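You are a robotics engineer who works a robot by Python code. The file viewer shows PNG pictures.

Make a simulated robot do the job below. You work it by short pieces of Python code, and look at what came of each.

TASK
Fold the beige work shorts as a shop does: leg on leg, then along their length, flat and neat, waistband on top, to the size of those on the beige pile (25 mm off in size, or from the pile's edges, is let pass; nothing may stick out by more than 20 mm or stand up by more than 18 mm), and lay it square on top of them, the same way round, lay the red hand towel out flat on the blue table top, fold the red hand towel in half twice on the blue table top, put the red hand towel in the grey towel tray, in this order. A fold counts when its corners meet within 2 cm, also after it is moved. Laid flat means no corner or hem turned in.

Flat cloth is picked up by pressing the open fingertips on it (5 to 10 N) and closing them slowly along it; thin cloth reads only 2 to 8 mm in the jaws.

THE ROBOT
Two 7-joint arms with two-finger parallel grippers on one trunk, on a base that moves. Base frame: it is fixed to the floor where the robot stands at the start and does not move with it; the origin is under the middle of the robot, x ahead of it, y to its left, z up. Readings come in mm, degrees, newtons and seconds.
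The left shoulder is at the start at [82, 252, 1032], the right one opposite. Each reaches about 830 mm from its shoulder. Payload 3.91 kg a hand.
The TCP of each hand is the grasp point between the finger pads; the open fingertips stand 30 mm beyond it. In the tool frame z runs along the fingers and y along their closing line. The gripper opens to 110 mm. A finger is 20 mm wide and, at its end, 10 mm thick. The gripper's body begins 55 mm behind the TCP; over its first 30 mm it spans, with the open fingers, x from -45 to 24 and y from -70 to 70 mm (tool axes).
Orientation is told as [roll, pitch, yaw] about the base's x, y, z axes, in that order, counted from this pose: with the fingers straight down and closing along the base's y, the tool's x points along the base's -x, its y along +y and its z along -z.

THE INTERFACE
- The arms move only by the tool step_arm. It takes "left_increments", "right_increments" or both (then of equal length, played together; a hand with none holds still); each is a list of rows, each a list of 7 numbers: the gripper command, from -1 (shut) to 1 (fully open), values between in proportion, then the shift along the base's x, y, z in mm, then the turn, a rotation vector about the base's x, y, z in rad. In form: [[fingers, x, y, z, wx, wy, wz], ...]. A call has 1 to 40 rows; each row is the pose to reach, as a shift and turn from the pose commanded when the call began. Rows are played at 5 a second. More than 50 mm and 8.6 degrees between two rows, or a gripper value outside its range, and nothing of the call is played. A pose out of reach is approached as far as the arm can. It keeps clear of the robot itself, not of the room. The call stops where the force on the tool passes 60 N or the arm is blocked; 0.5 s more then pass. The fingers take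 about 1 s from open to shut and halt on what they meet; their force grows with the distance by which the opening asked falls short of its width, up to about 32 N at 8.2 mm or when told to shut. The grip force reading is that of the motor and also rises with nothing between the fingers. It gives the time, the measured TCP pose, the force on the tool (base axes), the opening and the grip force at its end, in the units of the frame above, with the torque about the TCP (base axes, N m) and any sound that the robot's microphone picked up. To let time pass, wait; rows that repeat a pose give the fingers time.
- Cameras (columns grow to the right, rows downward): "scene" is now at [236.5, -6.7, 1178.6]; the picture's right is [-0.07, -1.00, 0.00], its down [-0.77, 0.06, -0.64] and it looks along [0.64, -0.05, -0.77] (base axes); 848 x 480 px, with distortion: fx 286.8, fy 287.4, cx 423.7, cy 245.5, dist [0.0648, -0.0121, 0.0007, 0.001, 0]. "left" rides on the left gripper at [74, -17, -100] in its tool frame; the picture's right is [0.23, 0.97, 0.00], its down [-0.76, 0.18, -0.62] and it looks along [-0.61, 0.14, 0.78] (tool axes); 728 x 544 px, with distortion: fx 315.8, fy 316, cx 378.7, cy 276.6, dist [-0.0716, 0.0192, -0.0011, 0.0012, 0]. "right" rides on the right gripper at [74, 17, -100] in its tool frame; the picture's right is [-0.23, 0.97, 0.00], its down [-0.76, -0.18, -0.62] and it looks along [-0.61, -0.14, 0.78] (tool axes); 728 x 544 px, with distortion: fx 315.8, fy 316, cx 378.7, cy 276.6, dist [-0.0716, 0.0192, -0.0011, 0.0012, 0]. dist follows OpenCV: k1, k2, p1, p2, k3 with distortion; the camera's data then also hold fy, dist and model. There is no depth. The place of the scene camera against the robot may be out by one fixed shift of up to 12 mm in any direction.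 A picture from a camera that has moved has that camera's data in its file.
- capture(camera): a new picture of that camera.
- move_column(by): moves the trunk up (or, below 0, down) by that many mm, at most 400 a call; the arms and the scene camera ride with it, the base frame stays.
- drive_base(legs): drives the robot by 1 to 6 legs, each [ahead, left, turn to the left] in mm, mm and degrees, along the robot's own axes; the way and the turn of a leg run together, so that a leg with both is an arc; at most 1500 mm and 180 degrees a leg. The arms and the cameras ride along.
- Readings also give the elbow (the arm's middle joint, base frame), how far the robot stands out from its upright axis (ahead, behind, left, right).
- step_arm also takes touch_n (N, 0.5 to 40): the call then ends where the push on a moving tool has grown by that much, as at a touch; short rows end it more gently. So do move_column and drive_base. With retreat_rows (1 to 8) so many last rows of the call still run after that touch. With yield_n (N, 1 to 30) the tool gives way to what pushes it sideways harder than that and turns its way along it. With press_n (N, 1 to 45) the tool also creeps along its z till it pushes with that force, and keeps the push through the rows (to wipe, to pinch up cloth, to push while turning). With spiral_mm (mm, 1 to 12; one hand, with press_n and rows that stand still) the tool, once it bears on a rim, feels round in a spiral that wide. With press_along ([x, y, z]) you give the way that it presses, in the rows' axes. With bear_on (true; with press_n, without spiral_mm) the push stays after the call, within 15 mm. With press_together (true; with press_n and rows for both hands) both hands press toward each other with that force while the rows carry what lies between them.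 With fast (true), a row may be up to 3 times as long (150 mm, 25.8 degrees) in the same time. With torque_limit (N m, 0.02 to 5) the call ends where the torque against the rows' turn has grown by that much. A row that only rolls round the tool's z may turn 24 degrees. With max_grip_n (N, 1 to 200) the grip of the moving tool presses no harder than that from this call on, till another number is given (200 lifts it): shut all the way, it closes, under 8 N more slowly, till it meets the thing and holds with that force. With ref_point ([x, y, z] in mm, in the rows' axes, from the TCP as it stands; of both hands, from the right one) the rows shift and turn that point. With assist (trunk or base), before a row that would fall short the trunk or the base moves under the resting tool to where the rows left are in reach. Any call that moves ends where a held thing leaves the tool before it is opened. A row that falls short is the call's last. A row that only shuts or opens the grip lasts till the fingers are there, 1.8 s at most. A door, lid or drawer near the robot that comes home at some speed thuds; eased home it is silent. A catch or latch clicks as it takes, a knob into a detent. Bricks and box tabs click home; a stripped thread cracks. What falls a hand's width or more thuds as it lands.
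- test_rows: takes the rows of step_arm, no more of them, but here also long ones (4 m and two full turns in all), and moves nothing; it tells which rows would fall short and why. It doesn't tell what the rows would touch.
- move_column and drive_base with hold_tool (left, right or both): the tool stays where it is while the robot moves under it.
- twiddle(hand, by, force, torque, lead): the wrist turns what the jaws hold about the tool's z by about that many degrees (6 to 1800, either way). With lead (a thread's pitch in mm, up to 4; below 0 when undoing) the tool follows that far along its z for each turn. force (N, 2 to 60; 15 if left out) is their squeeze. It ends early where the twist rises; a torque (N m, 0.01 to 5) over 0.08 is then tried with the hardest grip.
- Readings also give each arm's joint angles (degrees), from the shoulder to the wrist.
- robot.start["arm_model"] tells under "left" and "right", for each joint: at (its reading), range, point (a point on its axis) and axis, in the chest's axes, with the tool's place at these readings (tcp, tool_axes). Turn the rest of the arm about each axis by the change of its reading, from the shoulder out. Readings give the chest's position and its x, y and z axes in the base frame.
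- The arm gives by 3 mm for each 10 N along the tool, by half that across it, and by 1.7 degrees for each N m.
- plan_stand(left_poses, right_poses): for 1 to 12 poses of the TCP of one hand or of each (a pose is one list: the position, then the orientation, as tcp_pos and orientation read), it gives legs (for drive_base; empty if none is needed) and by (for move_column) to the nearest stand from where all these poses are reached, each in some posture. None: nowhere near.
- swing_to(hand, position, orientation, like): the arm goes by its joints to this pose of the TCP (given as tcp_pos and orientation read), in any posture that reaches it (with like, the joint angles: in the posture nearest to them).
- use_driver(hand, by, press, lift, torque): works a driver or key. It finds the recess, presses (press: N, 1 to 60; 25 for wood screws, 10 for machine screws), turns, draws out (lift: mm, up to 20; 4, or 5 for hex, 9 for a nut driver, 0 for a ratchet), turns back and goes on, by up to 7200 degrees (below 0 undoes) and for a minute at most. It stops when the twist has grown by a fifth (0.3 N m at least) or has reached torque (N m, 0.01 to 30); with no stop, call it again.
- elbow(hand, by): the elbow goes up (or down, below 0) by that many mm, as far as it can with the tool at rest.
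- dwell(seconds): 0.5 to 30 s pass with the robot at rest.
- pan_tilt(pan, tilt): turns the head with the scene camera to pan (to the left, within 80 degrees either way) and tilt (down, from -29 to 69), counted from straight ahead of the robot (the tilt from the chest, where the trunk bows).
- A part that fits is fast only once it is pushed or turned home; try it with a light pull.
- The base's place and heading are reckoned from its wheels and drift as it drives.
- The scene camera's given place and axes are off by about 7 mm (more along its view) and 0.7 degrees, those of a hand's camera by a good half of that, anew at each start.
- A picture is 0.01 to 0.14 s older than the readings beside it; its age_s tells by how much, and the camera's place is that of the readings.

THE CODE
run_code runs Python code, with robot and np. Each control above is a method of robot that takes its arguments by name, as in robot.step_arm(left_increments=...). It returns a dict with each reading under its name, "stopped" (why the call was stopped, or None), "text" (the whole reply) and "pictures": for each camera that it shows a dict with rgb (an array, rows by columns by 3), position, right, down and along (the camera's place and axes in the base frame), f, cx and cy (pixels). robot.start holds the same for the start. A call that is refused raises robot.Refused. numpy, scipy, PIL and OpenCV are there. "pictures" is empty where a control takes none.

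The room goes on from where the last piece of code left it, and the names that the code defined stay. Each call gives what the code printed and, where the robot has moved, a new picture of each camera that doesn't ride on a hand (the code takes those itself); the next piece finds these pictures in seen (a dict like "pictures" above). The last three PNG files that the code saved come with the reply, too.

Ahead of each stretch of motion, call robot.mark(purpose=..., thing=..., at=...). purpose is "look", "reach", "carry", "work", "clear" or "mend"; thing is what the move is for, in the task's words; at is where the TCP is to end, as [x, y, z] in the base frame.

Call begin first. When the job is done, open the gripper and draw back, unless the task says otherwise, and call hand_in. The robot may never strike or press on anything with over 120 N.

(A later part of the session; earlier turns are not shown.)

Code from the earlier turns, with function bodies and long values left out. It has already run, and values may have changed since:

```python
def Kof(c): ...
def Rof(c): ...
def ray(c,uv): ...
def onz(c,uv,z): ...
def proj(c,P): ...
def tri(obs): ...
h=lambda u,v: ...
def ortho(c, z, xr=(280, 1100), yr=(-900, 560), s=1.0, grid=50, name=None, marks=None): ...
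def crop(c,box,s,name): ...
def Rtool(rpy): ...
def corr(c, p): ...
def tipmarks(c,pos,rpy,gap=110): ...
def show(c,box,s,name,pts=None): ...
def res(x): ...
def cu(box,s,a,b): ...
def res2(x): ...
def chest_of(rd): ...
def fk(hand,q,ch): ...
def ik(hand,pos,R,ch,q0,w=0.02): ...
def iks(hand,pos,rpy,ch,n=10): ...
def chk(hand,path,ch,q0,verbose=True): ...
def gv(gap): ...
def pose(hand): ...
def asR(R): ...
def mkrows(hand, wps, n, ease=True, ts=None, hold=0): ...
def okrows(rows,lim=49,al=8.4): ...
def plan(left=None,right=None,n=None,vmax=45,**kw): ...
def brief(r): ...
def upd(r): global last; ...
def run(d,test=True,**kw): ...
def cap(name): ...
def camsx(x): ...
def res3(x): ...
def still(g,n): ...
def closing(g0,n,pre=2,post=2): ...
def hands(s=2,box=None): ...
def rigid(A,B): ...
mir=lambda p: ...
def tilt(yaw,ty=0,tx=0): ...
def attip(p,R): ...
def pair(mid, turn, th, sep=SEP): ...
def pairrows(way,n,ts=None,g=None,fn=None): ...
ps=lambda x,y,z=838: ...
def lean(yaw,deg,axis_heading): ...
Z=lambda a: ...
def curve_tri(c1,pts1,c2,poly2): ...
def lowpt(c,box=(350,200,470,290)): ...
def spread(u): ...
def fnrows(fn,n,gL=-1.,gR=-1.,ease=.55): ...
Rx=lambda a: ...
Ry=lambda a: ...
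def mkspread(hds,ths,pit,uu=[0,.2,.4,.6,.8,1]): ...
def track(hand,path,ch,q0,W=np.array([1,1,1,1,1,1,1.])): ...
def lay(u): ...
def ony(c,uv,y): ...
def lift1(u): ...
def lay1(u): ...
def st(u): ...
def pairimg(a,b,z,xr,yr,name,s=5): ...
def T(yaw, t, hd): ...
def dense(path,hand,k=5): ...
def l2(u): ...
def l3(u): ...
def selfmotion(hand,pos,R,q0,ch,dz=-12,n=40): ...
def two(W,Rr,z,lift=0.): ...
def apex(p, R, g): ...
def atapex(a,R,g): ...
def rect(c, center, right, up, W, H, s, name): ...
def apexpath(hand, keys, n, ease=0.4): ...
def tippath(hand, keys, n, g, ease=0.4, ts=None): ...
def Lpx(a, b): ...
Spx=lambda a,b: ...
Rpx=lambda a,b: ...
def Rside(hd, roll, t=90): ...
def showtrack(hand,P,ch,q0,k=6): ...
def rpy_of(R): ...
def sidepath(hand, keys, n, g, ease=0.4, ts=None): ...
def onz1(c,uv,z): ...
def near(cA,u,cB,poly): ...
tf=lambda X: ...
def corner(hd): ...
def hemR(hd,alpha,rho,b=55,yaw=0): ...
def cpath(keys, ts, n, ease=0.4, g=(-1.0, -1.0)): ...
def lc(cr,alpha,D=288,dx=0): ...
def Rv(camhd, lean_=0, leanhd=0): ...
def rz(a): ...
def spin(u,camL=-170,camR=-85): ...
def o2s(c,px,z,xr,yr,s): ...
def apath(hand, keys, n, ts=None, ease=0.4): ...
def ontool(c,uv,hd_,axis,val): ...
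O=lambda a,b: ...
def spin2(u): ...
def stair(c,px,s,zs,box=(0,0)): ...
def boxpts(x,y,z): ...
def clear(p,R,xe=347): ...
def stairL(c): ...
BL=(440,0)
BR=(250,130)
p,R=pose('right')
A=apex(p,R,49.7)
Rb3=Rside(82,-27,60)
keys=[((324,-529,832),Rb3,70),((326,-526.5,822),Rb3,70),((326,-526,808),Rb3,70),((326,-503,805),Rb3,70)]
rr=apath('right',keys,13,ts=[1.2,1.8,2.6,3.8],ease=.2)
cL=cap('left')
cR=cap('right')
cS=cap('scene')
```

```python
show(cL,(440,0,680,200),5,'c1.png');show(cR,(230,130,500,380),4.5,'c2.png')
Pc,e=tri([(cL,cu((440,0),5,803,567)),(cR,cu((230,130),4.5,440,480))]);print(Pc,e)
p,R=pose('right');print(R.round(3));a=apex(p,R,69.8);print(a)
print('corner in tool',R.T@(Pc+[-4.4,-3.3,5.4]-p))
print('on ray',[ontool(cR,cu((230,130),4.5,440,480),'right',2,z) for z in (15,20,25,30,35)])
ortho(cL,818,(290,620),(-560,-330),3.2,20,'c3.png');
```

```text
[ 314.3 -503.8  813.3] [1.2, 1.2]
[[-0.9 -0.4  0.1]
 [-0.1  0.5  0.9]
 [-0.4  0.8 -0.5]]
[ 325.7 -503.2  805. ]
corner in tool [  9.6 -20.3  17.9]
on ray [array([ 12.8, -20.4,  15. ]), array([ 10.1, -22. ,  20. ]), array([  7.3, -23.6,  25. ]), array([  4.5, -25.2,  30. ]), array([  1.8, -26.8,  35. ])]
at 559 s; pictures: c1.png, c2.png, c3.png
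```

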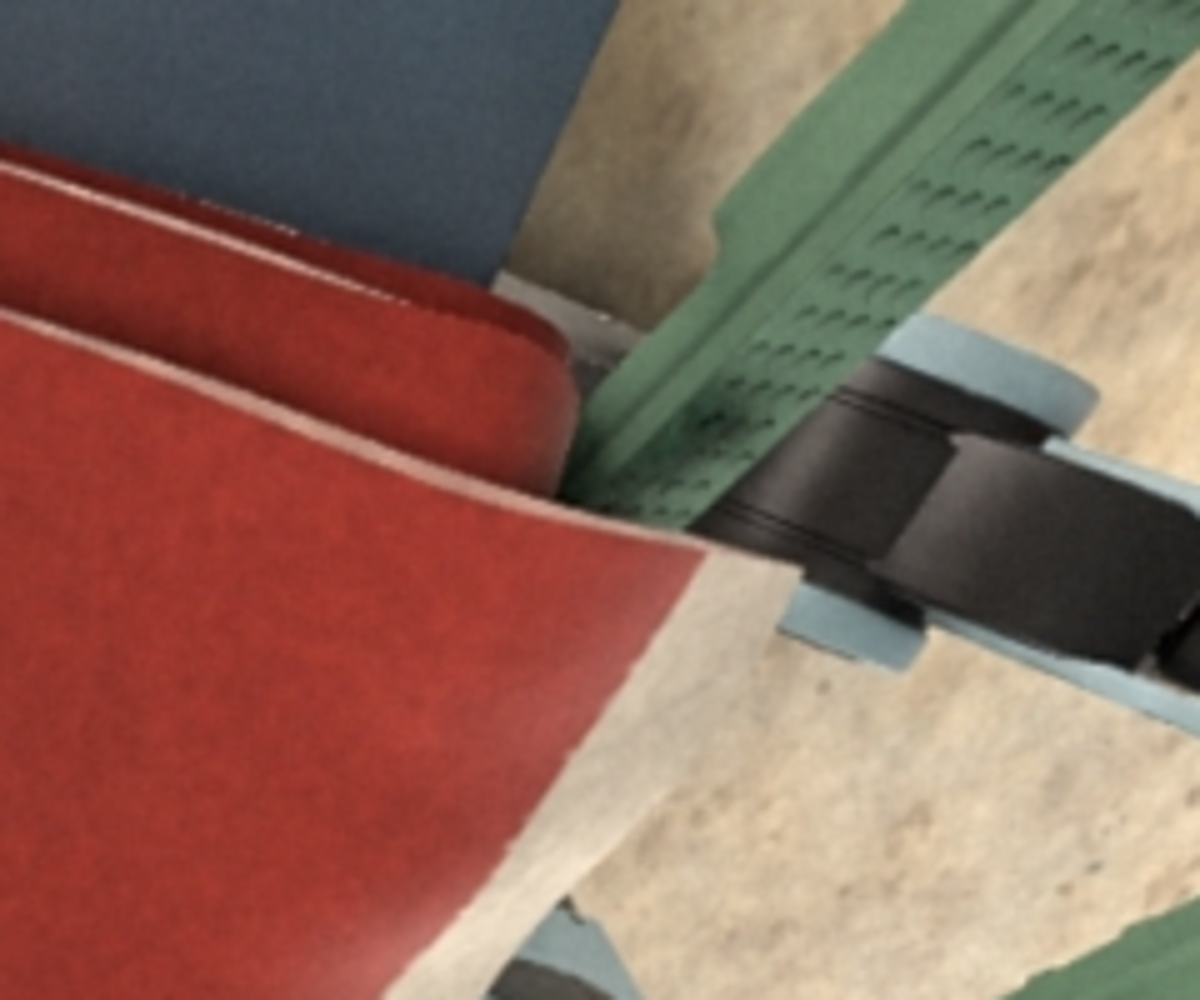

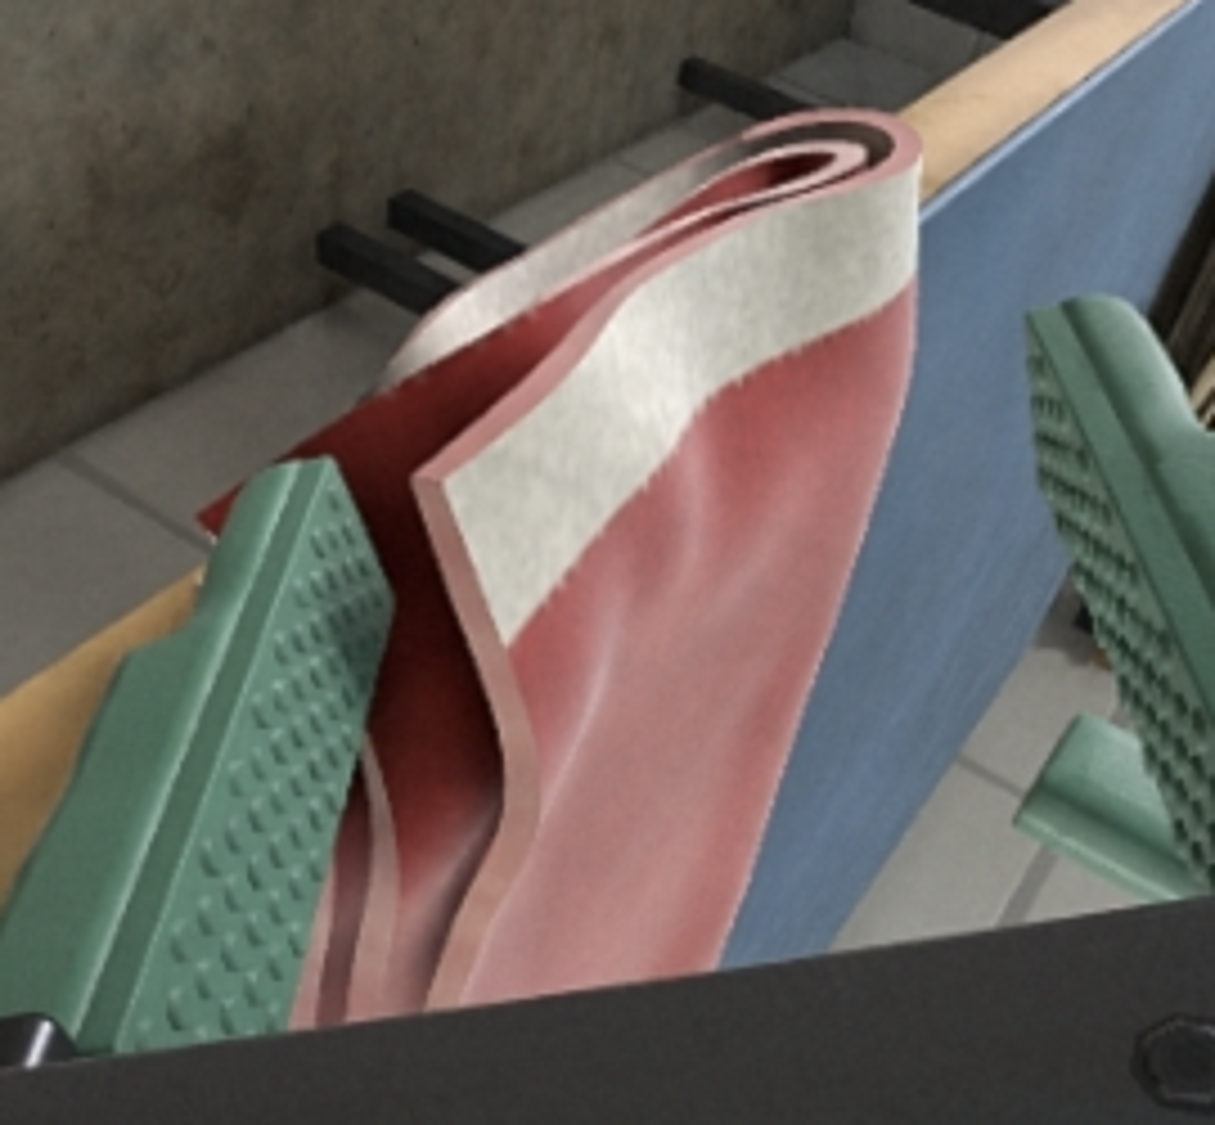

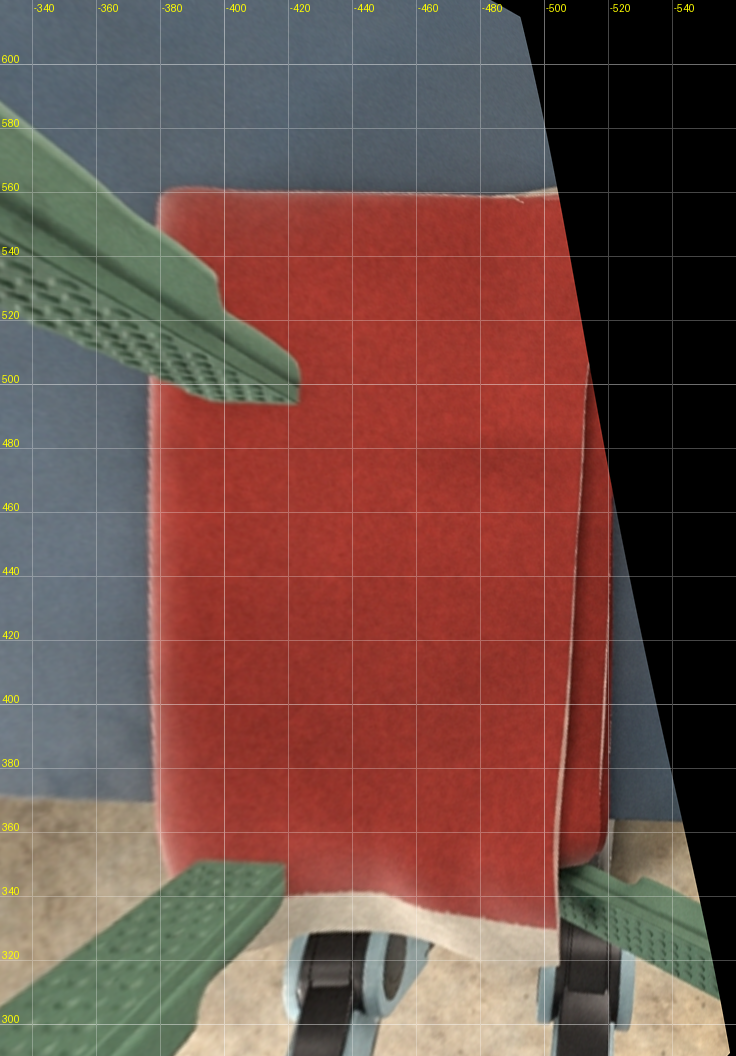

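```python
robot.mark(purpose='mend',thing='red hand towel',at=[432,-440,845])
pL,RL=pose('left')
d=plan(left=[(np.array([432,-440,845.5]),RL,gv(100))],n=5)
r=run(d)
cL=cap('left');cR=cap('right')
show(cL,(400,0,728,272),3.6,'c1.png');show(cR,(230,130,500,380),4.5,'c2.png')
```

```text
t 560.5 stopped None
  left [431.7, -440.0, 846.2] [-0.2, 0.0, 88.3] F [-1.4, 0.3, 1.8] gap 100.3 gf 0.0 q [116, 8, -89, 89, -96, 90, -10]
  right [308.6, -511.1, 847.2] [56.6, -22.9, 6.4] F [0.6, -0.2, -0.9] gap 69.8 gf 0.0 q [66, 62, -56, 136, 87, -39, 33]
  > left joints allow a turn about the tool's z of: [160.0, -190.0]
at 561 s; pictures: scene, c1.png, c2.png
```

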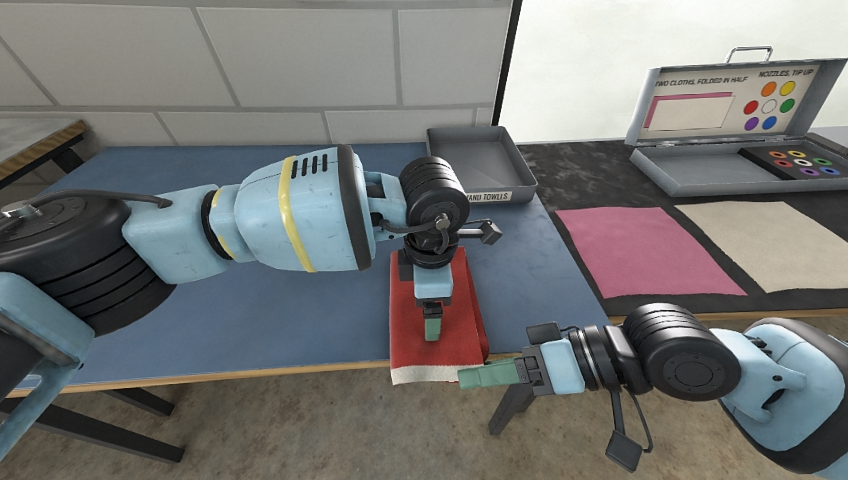

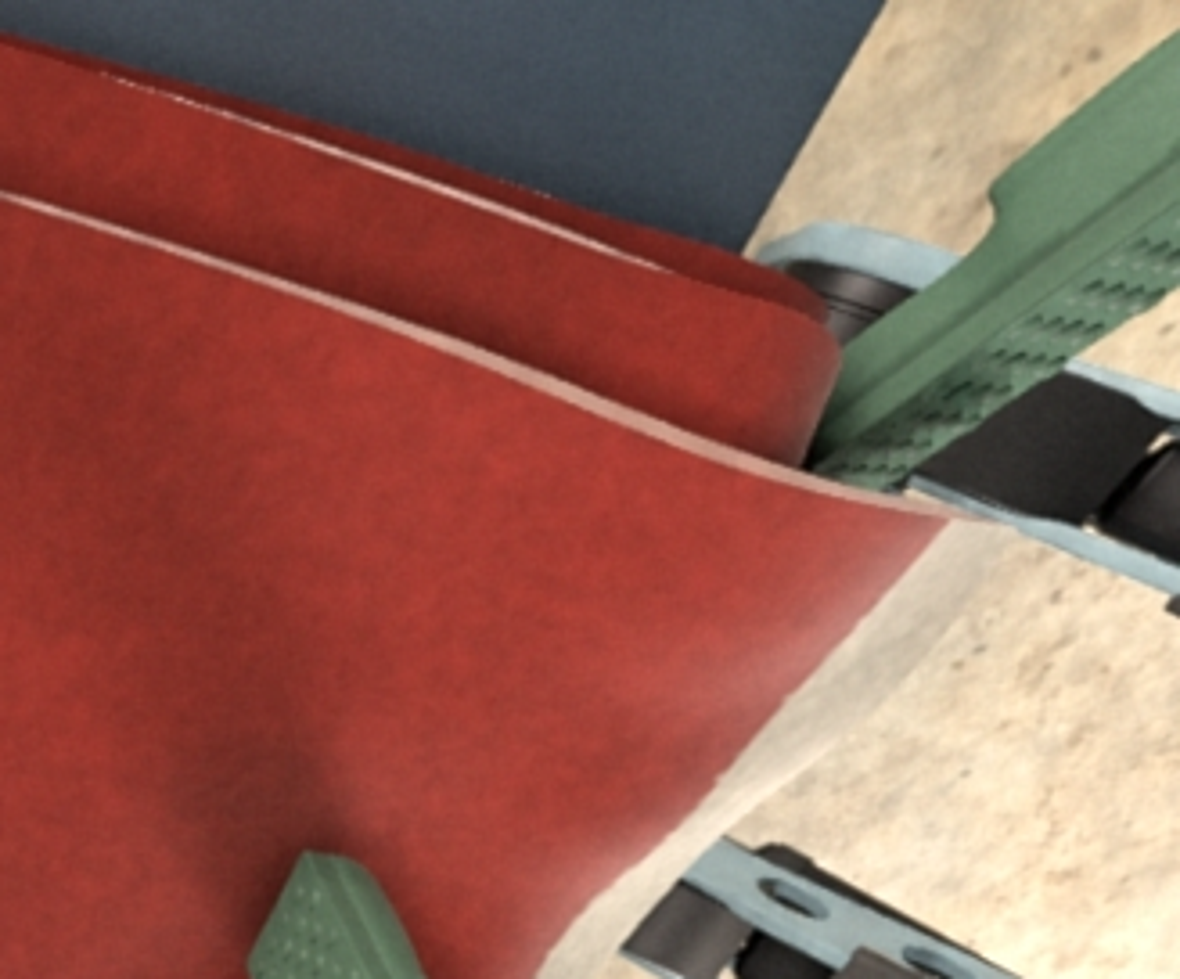

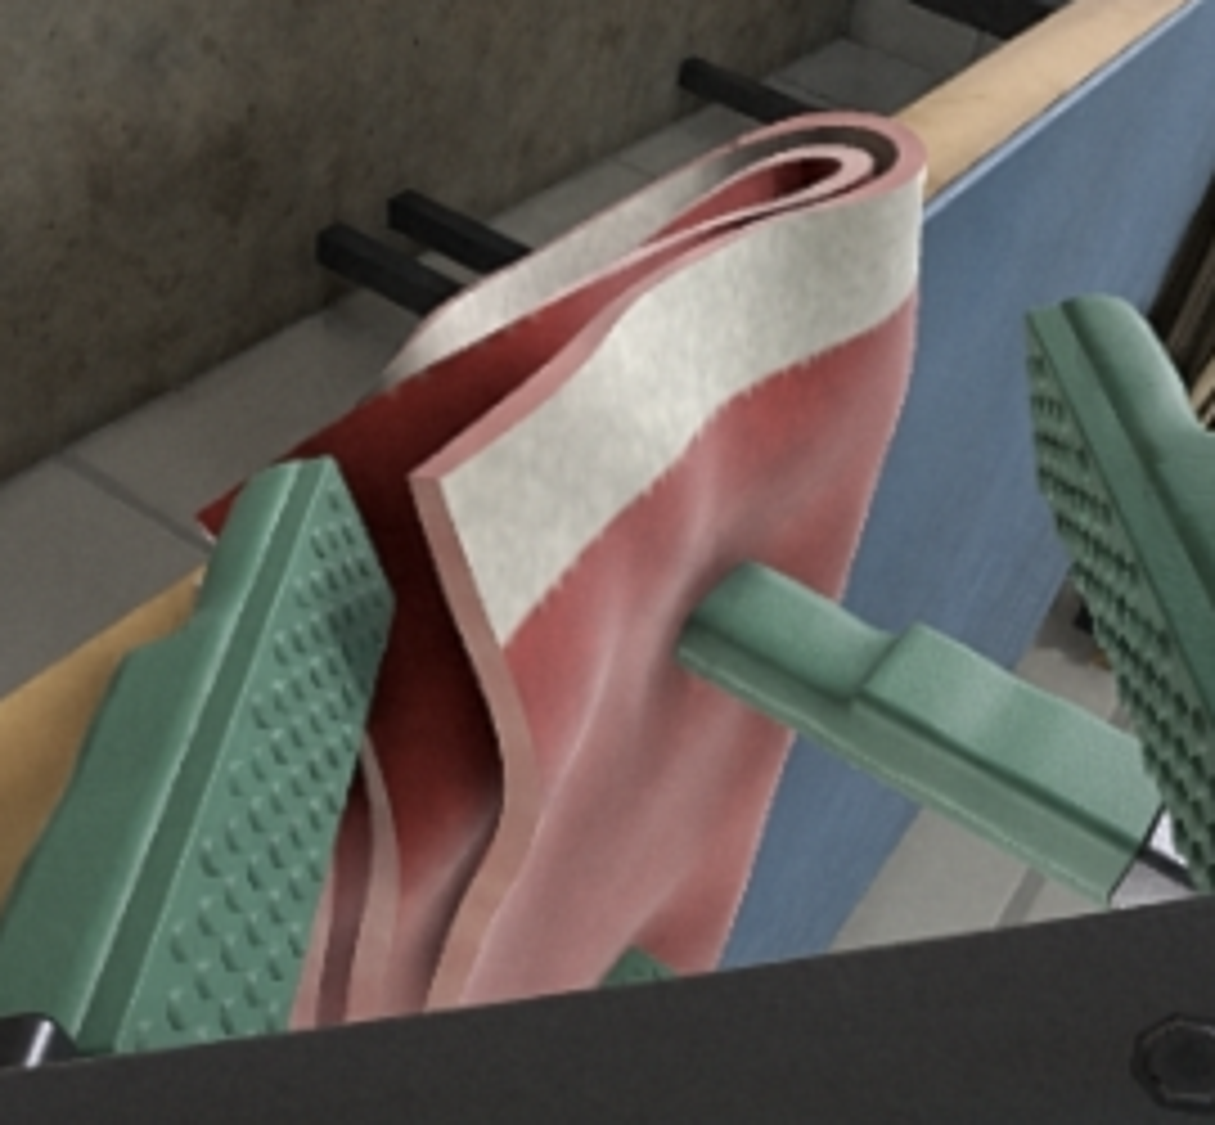

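```python
Rb4=Rside(82,-18,62)
a1=np.array([327,-488,809.5]); pp=atapex(a1,Rb4,60)
print(pp,clear(pp,Rb4))
rows=apath('right',[(a1,Rb4,60)],5)
rr=[[gv(69.8),0,0,0,0,0,0]]+rows
ll=[[gv(100),0,0,-2.2,0,0,0]]*len(rr)
robot.mark(purpose='mend',thing='red hand towel',at=list(map(float,pp)))
r=run({'left_increments':ll,'right_increments':rr})
cL=cap('left');cR=cap('right')
show(cL,(400,0,728,272),3.6,'c1.png');show(cR,(230,130,500,380),4.5,'c2.png')
```

```text
[ 316.  -499.7  848.8] 16.8
t 562.1 stopped None
  left [431.6, -440.0, 844.6] [-0.2, 0.0, 88.3] F [-1.0, 0.8, 3.2] gap 100.1 gf 0.1 q [116, 8, -89, 89, -96, 90, -10]
  right [316.7, -500.0, 848.8] [60.9, -15.9, 0.8] F [0.5, -0.2, -0.8] gap 59.9 gf 0.3 q [65, 60, -55, 134, 88, -38, 40]
  > left joints allow a turn about the tool's z of: [160.0, -190.0]
  > right joints allow a turn about the tool's z of: [130.0, -210.0]
at 562 s; pictures: scene, c1.png, c2.png
```

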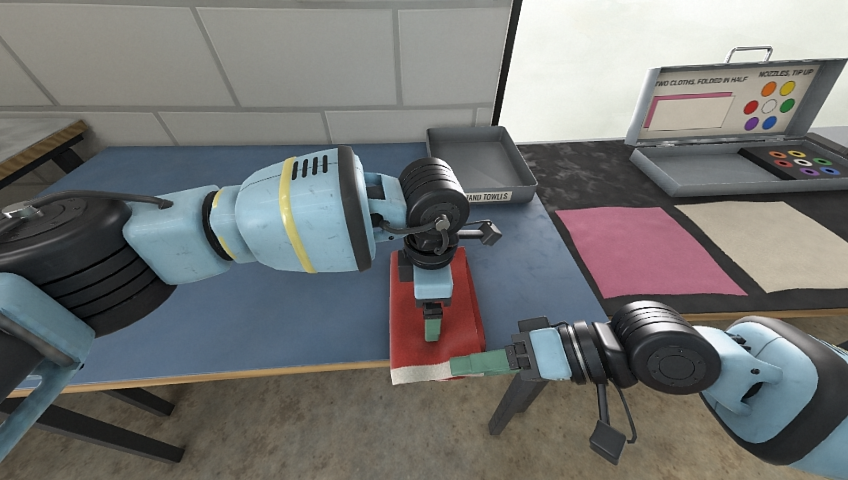

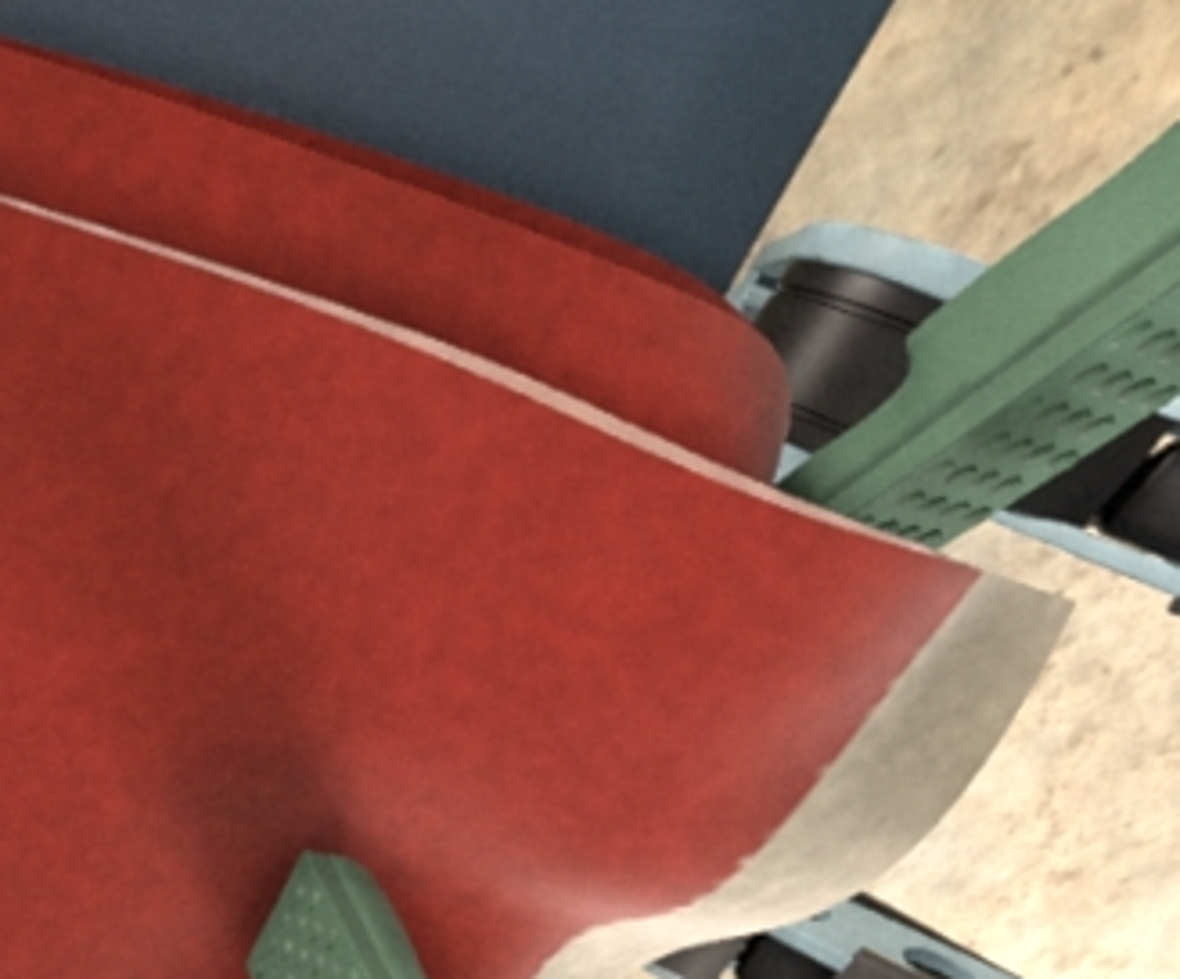

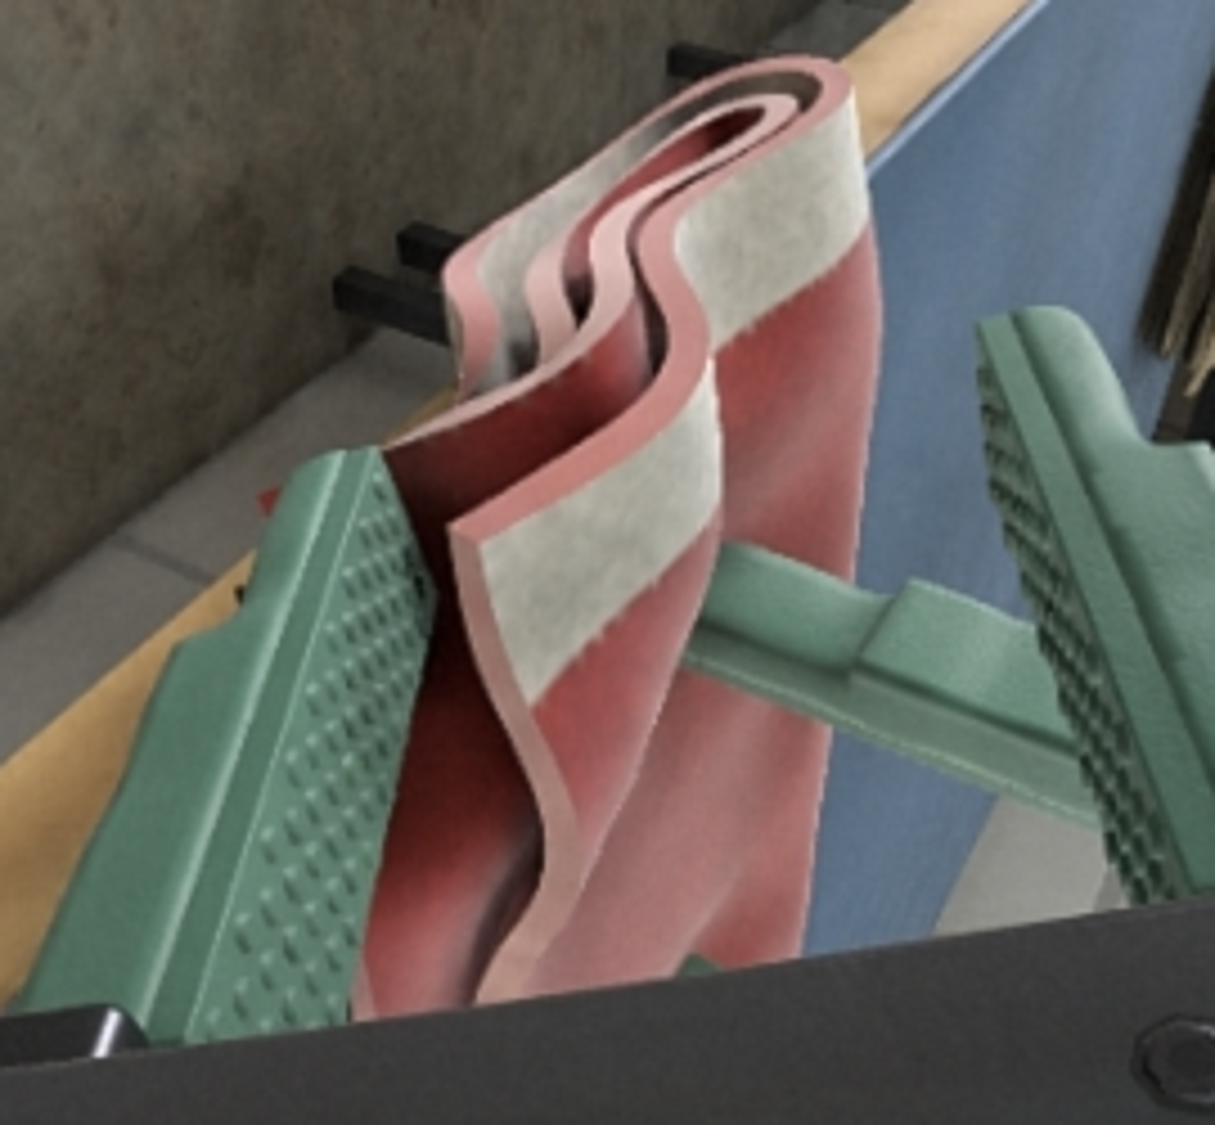

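```python
bL=(400,0);sL=3.6;bR=(230,130);sR=4.5
Pc,e=tri([(cL,cu(bL,sL,1072,602)),(cR,cu(bR,sR,480,542))]);print(Pc,e)
Pd,e=tri([(cL,cu(bL,sL,978,574)),(cR,cu(bR,sR,535,705))]);print(Pd,e)
p,R=pose('right');a=apex(p,R,59.9);print(a)
off=np.array([-4.4,-3.3,5.4])
for P in (Pc,Pd): print(P+off,'in tool',R.T@(P+off-p))
poly=[cu(bL,sL,*q) for q in [(1072,602),(978,574),(880,535),(770,497),(600,418),(440,352),(300,296)]]
for q in [(560,780),(578,850),(555,920),(500,1000)]:
    P,e=near(cR,cu(bR,sR,*q),cL,poly);print(q,(P+off).round(1),e,R.T@(P+off-p))
```

```text
[ 316.2 -498.5  825.2] [1.1, 1.1]
[ 334.5 -499.4  830.8] [1.0, 1.0]
[ 327.7 -488.2  809.6]
[ 311.8 -501.8  830.6] in tool [  9.7 -15.    6.4]
[ 330.1 -502.7  836.2] in tool [ -9.4 -15.2   5.1]
(560, 780) [ 336.6 -504.2  840.7] 0.0 [-16.8 -13.8   2.5]
(578, 850) [ 345.6 -505.1  843.1] 0.1 [-26.2 -14.4   1.7]
(555, 920) [ 359.8 -505.8  840.1] 0.1 [-39.  -20.7   4.2]
(500, 1000) [ 379.5 -508.2  832.7] 0.1 [-55.9 -32.9   8. ]
at 562 s; pictures: none, as the robot has not moved
```

```python
Rb5=Rside(82,-16,66)
keys=[(np.array([327.5,-487,818.]),Rb4,35),(np.array([327,-485,822.]),Rb5,4)]
rows=apath('right',keys,6,ts=[.5,1],ease=.2)
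rows[-1][0]=-1.; rows.append(list(rows[-1]))
robot.mark(purpose='mend',thing='red hand towel',at=list(map(float,atapex(keys[-1][0],Rb5,4))))
r=run({'right_increments':rows})
cL=cap('left');cR=cap('right')
show(cL,(400,0,728,272),3.6,'c1.png');show(cR,(230,130,500,380),4.5,'c2.png')
```

```text
t 563.7 stopped None
  left [431.6, -440.1, 844.6] [-0.2, 0.0, 88.3] F [-1.1, 0.9, 2.8] gap 100.3 gf 0.2 q [116, 8, -89, 89, -96, 90, -10]
  right [322.6, -511.7, 835.2] [65.2, -15.0, -1.4] F [0.9, 0.1, -0.7] gap 2.7 gf 32.0 q [61, 61, -54, 130, 98, -34, 29]
  > right joints allow a turn about the tool's z of: [200.0, -200.0]
at 564 s; pictures: scene, c1.png, c2.png
```

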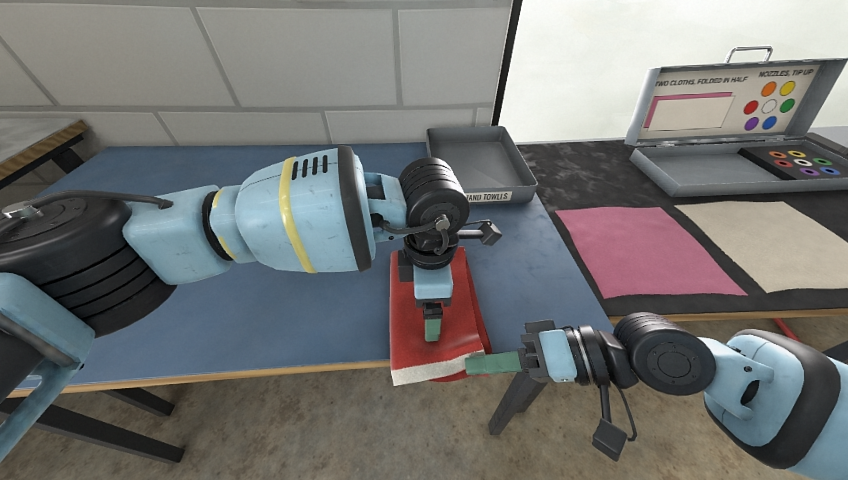

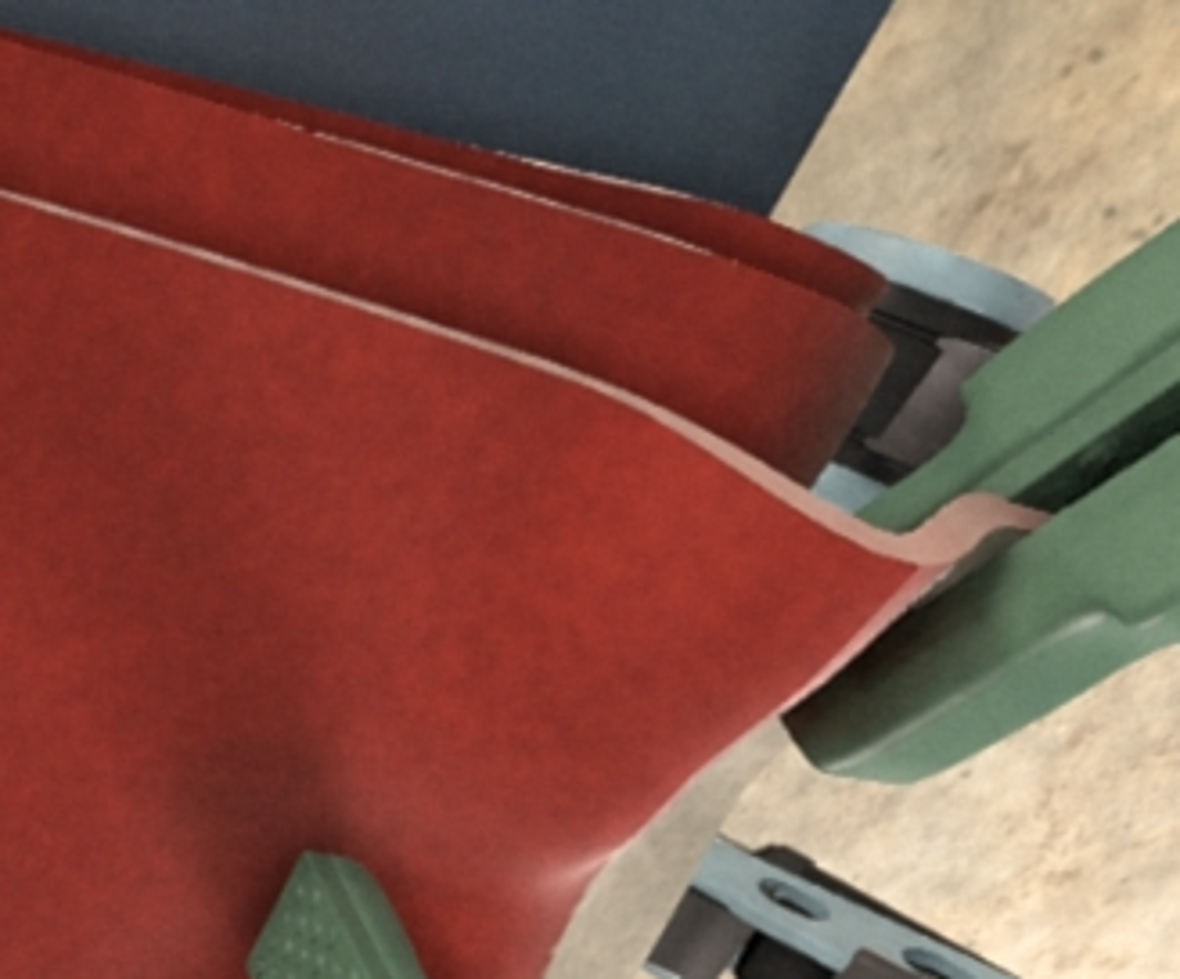

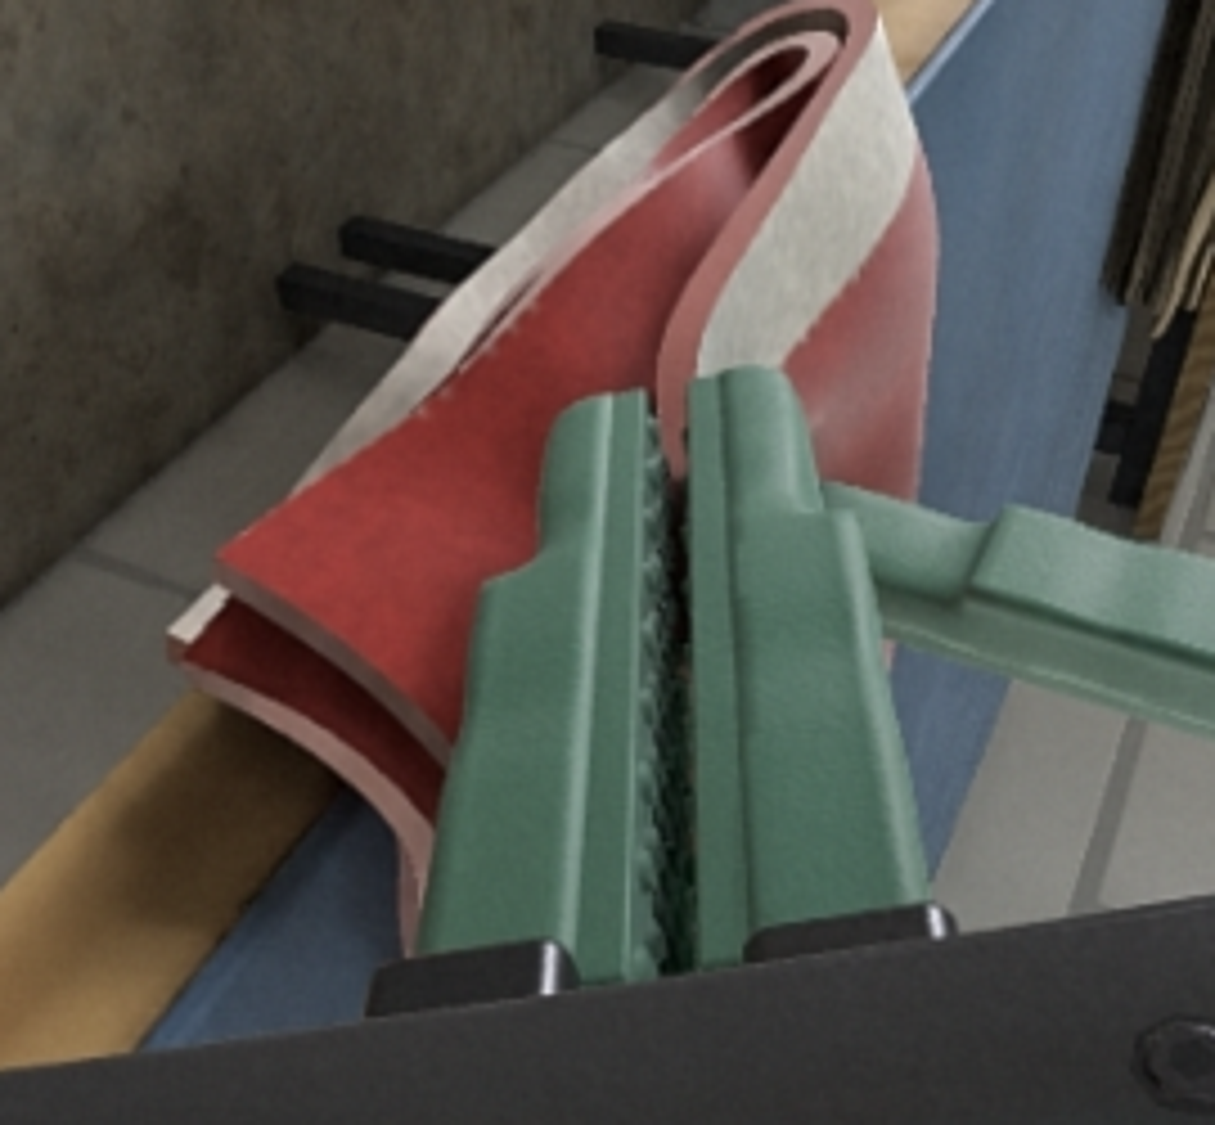

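```python
p,R=pose('right')
def ontool2(c,uv,axis,val,offs):
    o,d=ray(c,uv); o=R.T@(o+offs-p); d=R.T@d; t=(o+d*(val-o[axis])/d[axis]); return t.round(1),(p+R@t).round(1)
for q in [(980,500),(1045,517),(920,560),(790,712)]:
    print(q,ontool2(cL,cu(bL,sL,*q),1,0,off))
print('tr corner',tri([(cL,cu(bL,sL,890,345)),(cR,cu(bR,sR,220,560))]))
print('br corner',tri([(cL,cu(bL,sL,888,285)),(cR,cu(bR,sR,175,648))]))
polyT=[cu(bL,sL,*q) for q in [(892,348),(860,315),(735,262),(600,215),(310,133)]]
polyB=[cu(bL,sL,*q) for q in [(890,285),(860,255),(770,215),(690,193),(500,152)]]
for q in [(220,560),(340,650),(445,760)]: print('tr',near(cR,cu(bR,sR,*q),cL,polyT))
for q in [(175,648),(280,725),(390,820),(412,920)]: print('br',near(cR,cu(bR,sR,*q),cL,polyB))
show(cR,(250,220,350,350),9,'c2.png')
```

```text
(980, 500) (array([-15.6,   0. ,   2.4]), array([ 338. , -509.9,  838.3]))
(1045, 517) (array([-5.1,  0. ,  2.2]), array([ 327.8, -509.9,  835.6]))
(920, 560) (array([-12.9,   0. ,   9.6]), array([ 336.3, -503.3,  834.7]))
(790, 712) (array([-1.1,  0. , 32.3]), array([ 327.9, -482.5,  822.4]))
tr corner (array([ 325.7, -516.6,  788.8]), [0.6, 0.6])
br corner (array([ 330.6, -523.2,  788. ]), [0.6, 0.6])
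tr (array([ 325.5, -516.5,  789. ]), 0.4)
tr (array([ 334. , -516. ,  800.2]), 0.8)
tr (array([ 343.7, -516.4,  811.6]), 0.0)
br (array([ 331.3, -523.3,  787.4]), 0.0)
br (array([ 338.6, -522.6,  797.3]), 0.0)
br (array([ 348.1, -522.5,  808.2]), 0.0)
br (array([ 363.4, -523.9,  809.2]), 0.0)
at 564 s; pictures: c2.png
```

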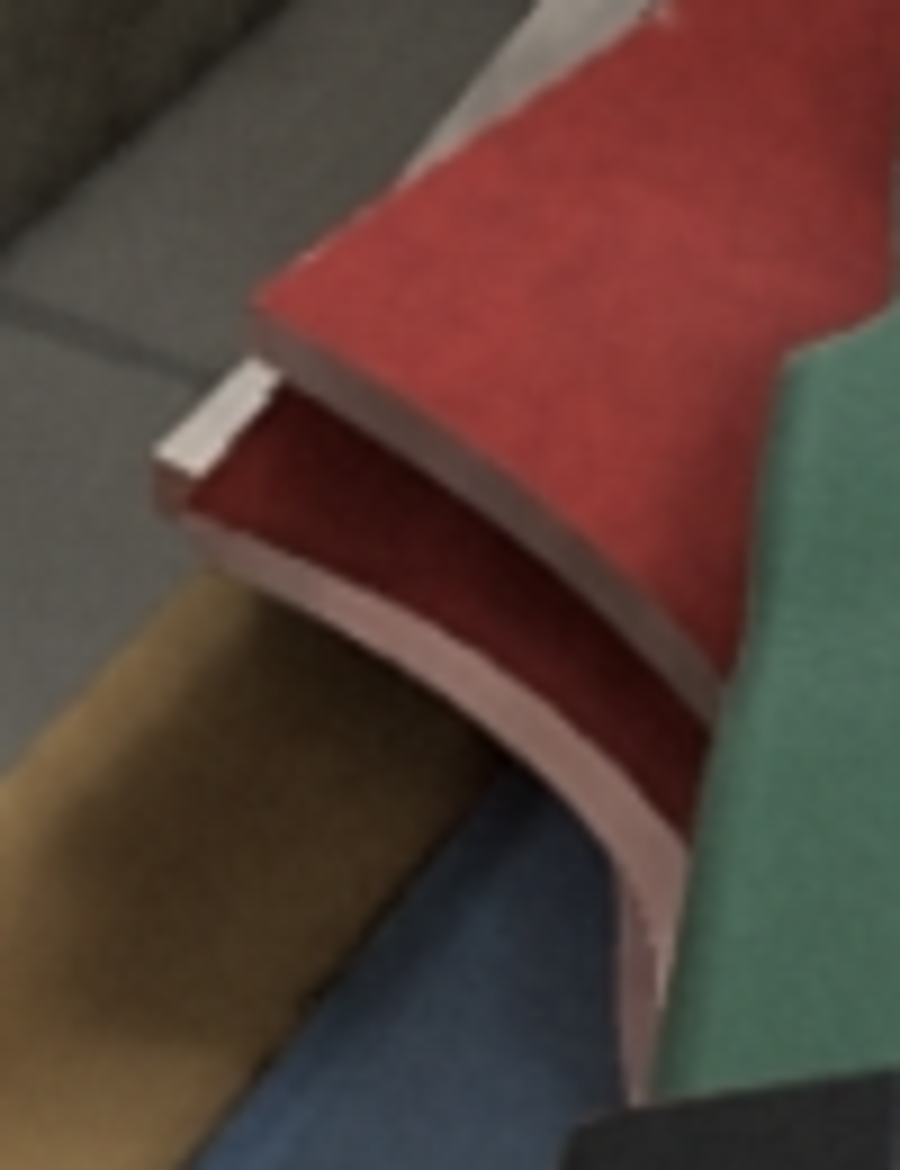

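```python
pR,RR=pose('right')
tgt=pR+[-6,-14,-2]
robot.mark(purpose='mend',thing='red hand towel',at=list(map(float,tgt)))
rr=[[-1.,0,0,0,0,0,0]]*2+[[-1.,-6*u,-14*u,-2*u,0,0,0] for u in (.15,.4,.65,.87,1.)]
ll=[[gv(100),0,0,z,0,0,0] for z in (10,22,28,30,30,30,30)]
r=run({'left_increments':ll,'right_increments':rr})
cL=cap('left');cR=cap('right')
show(cL,(100,0,728,400),2,'c1.png');show(cR,(230,130,500,380),4.5,'c2.png')
ortho(cL,818,(290,620),(-560,-330),3.2,20,'c3.png');
```

```text
t 565.8 stopped None
  left [431.3, -439.6, 872.9] [-0.2, 0.0, 88.3] F [-0.4, 0.8, 0.4] gap 100.3 gf 0.0 q [118, 8, -87, 89, -94, 92, -9]
  right [316.7, -524.9, 833.4] [65.1, -14.6, -1.4] F [0.8, 0.3, -0.5] gap 2.7 gf 32.0 q [59, 64, -52, 131, 102, -34, 25]
  > left joints allow a turn about the tool's z of: [160.0, -180.0]
  > right joints allow a turn about the tool's z of: [200.0, -200.0]
at 566 s; pictures: scene, c1.png, c2.png, c3.png
```

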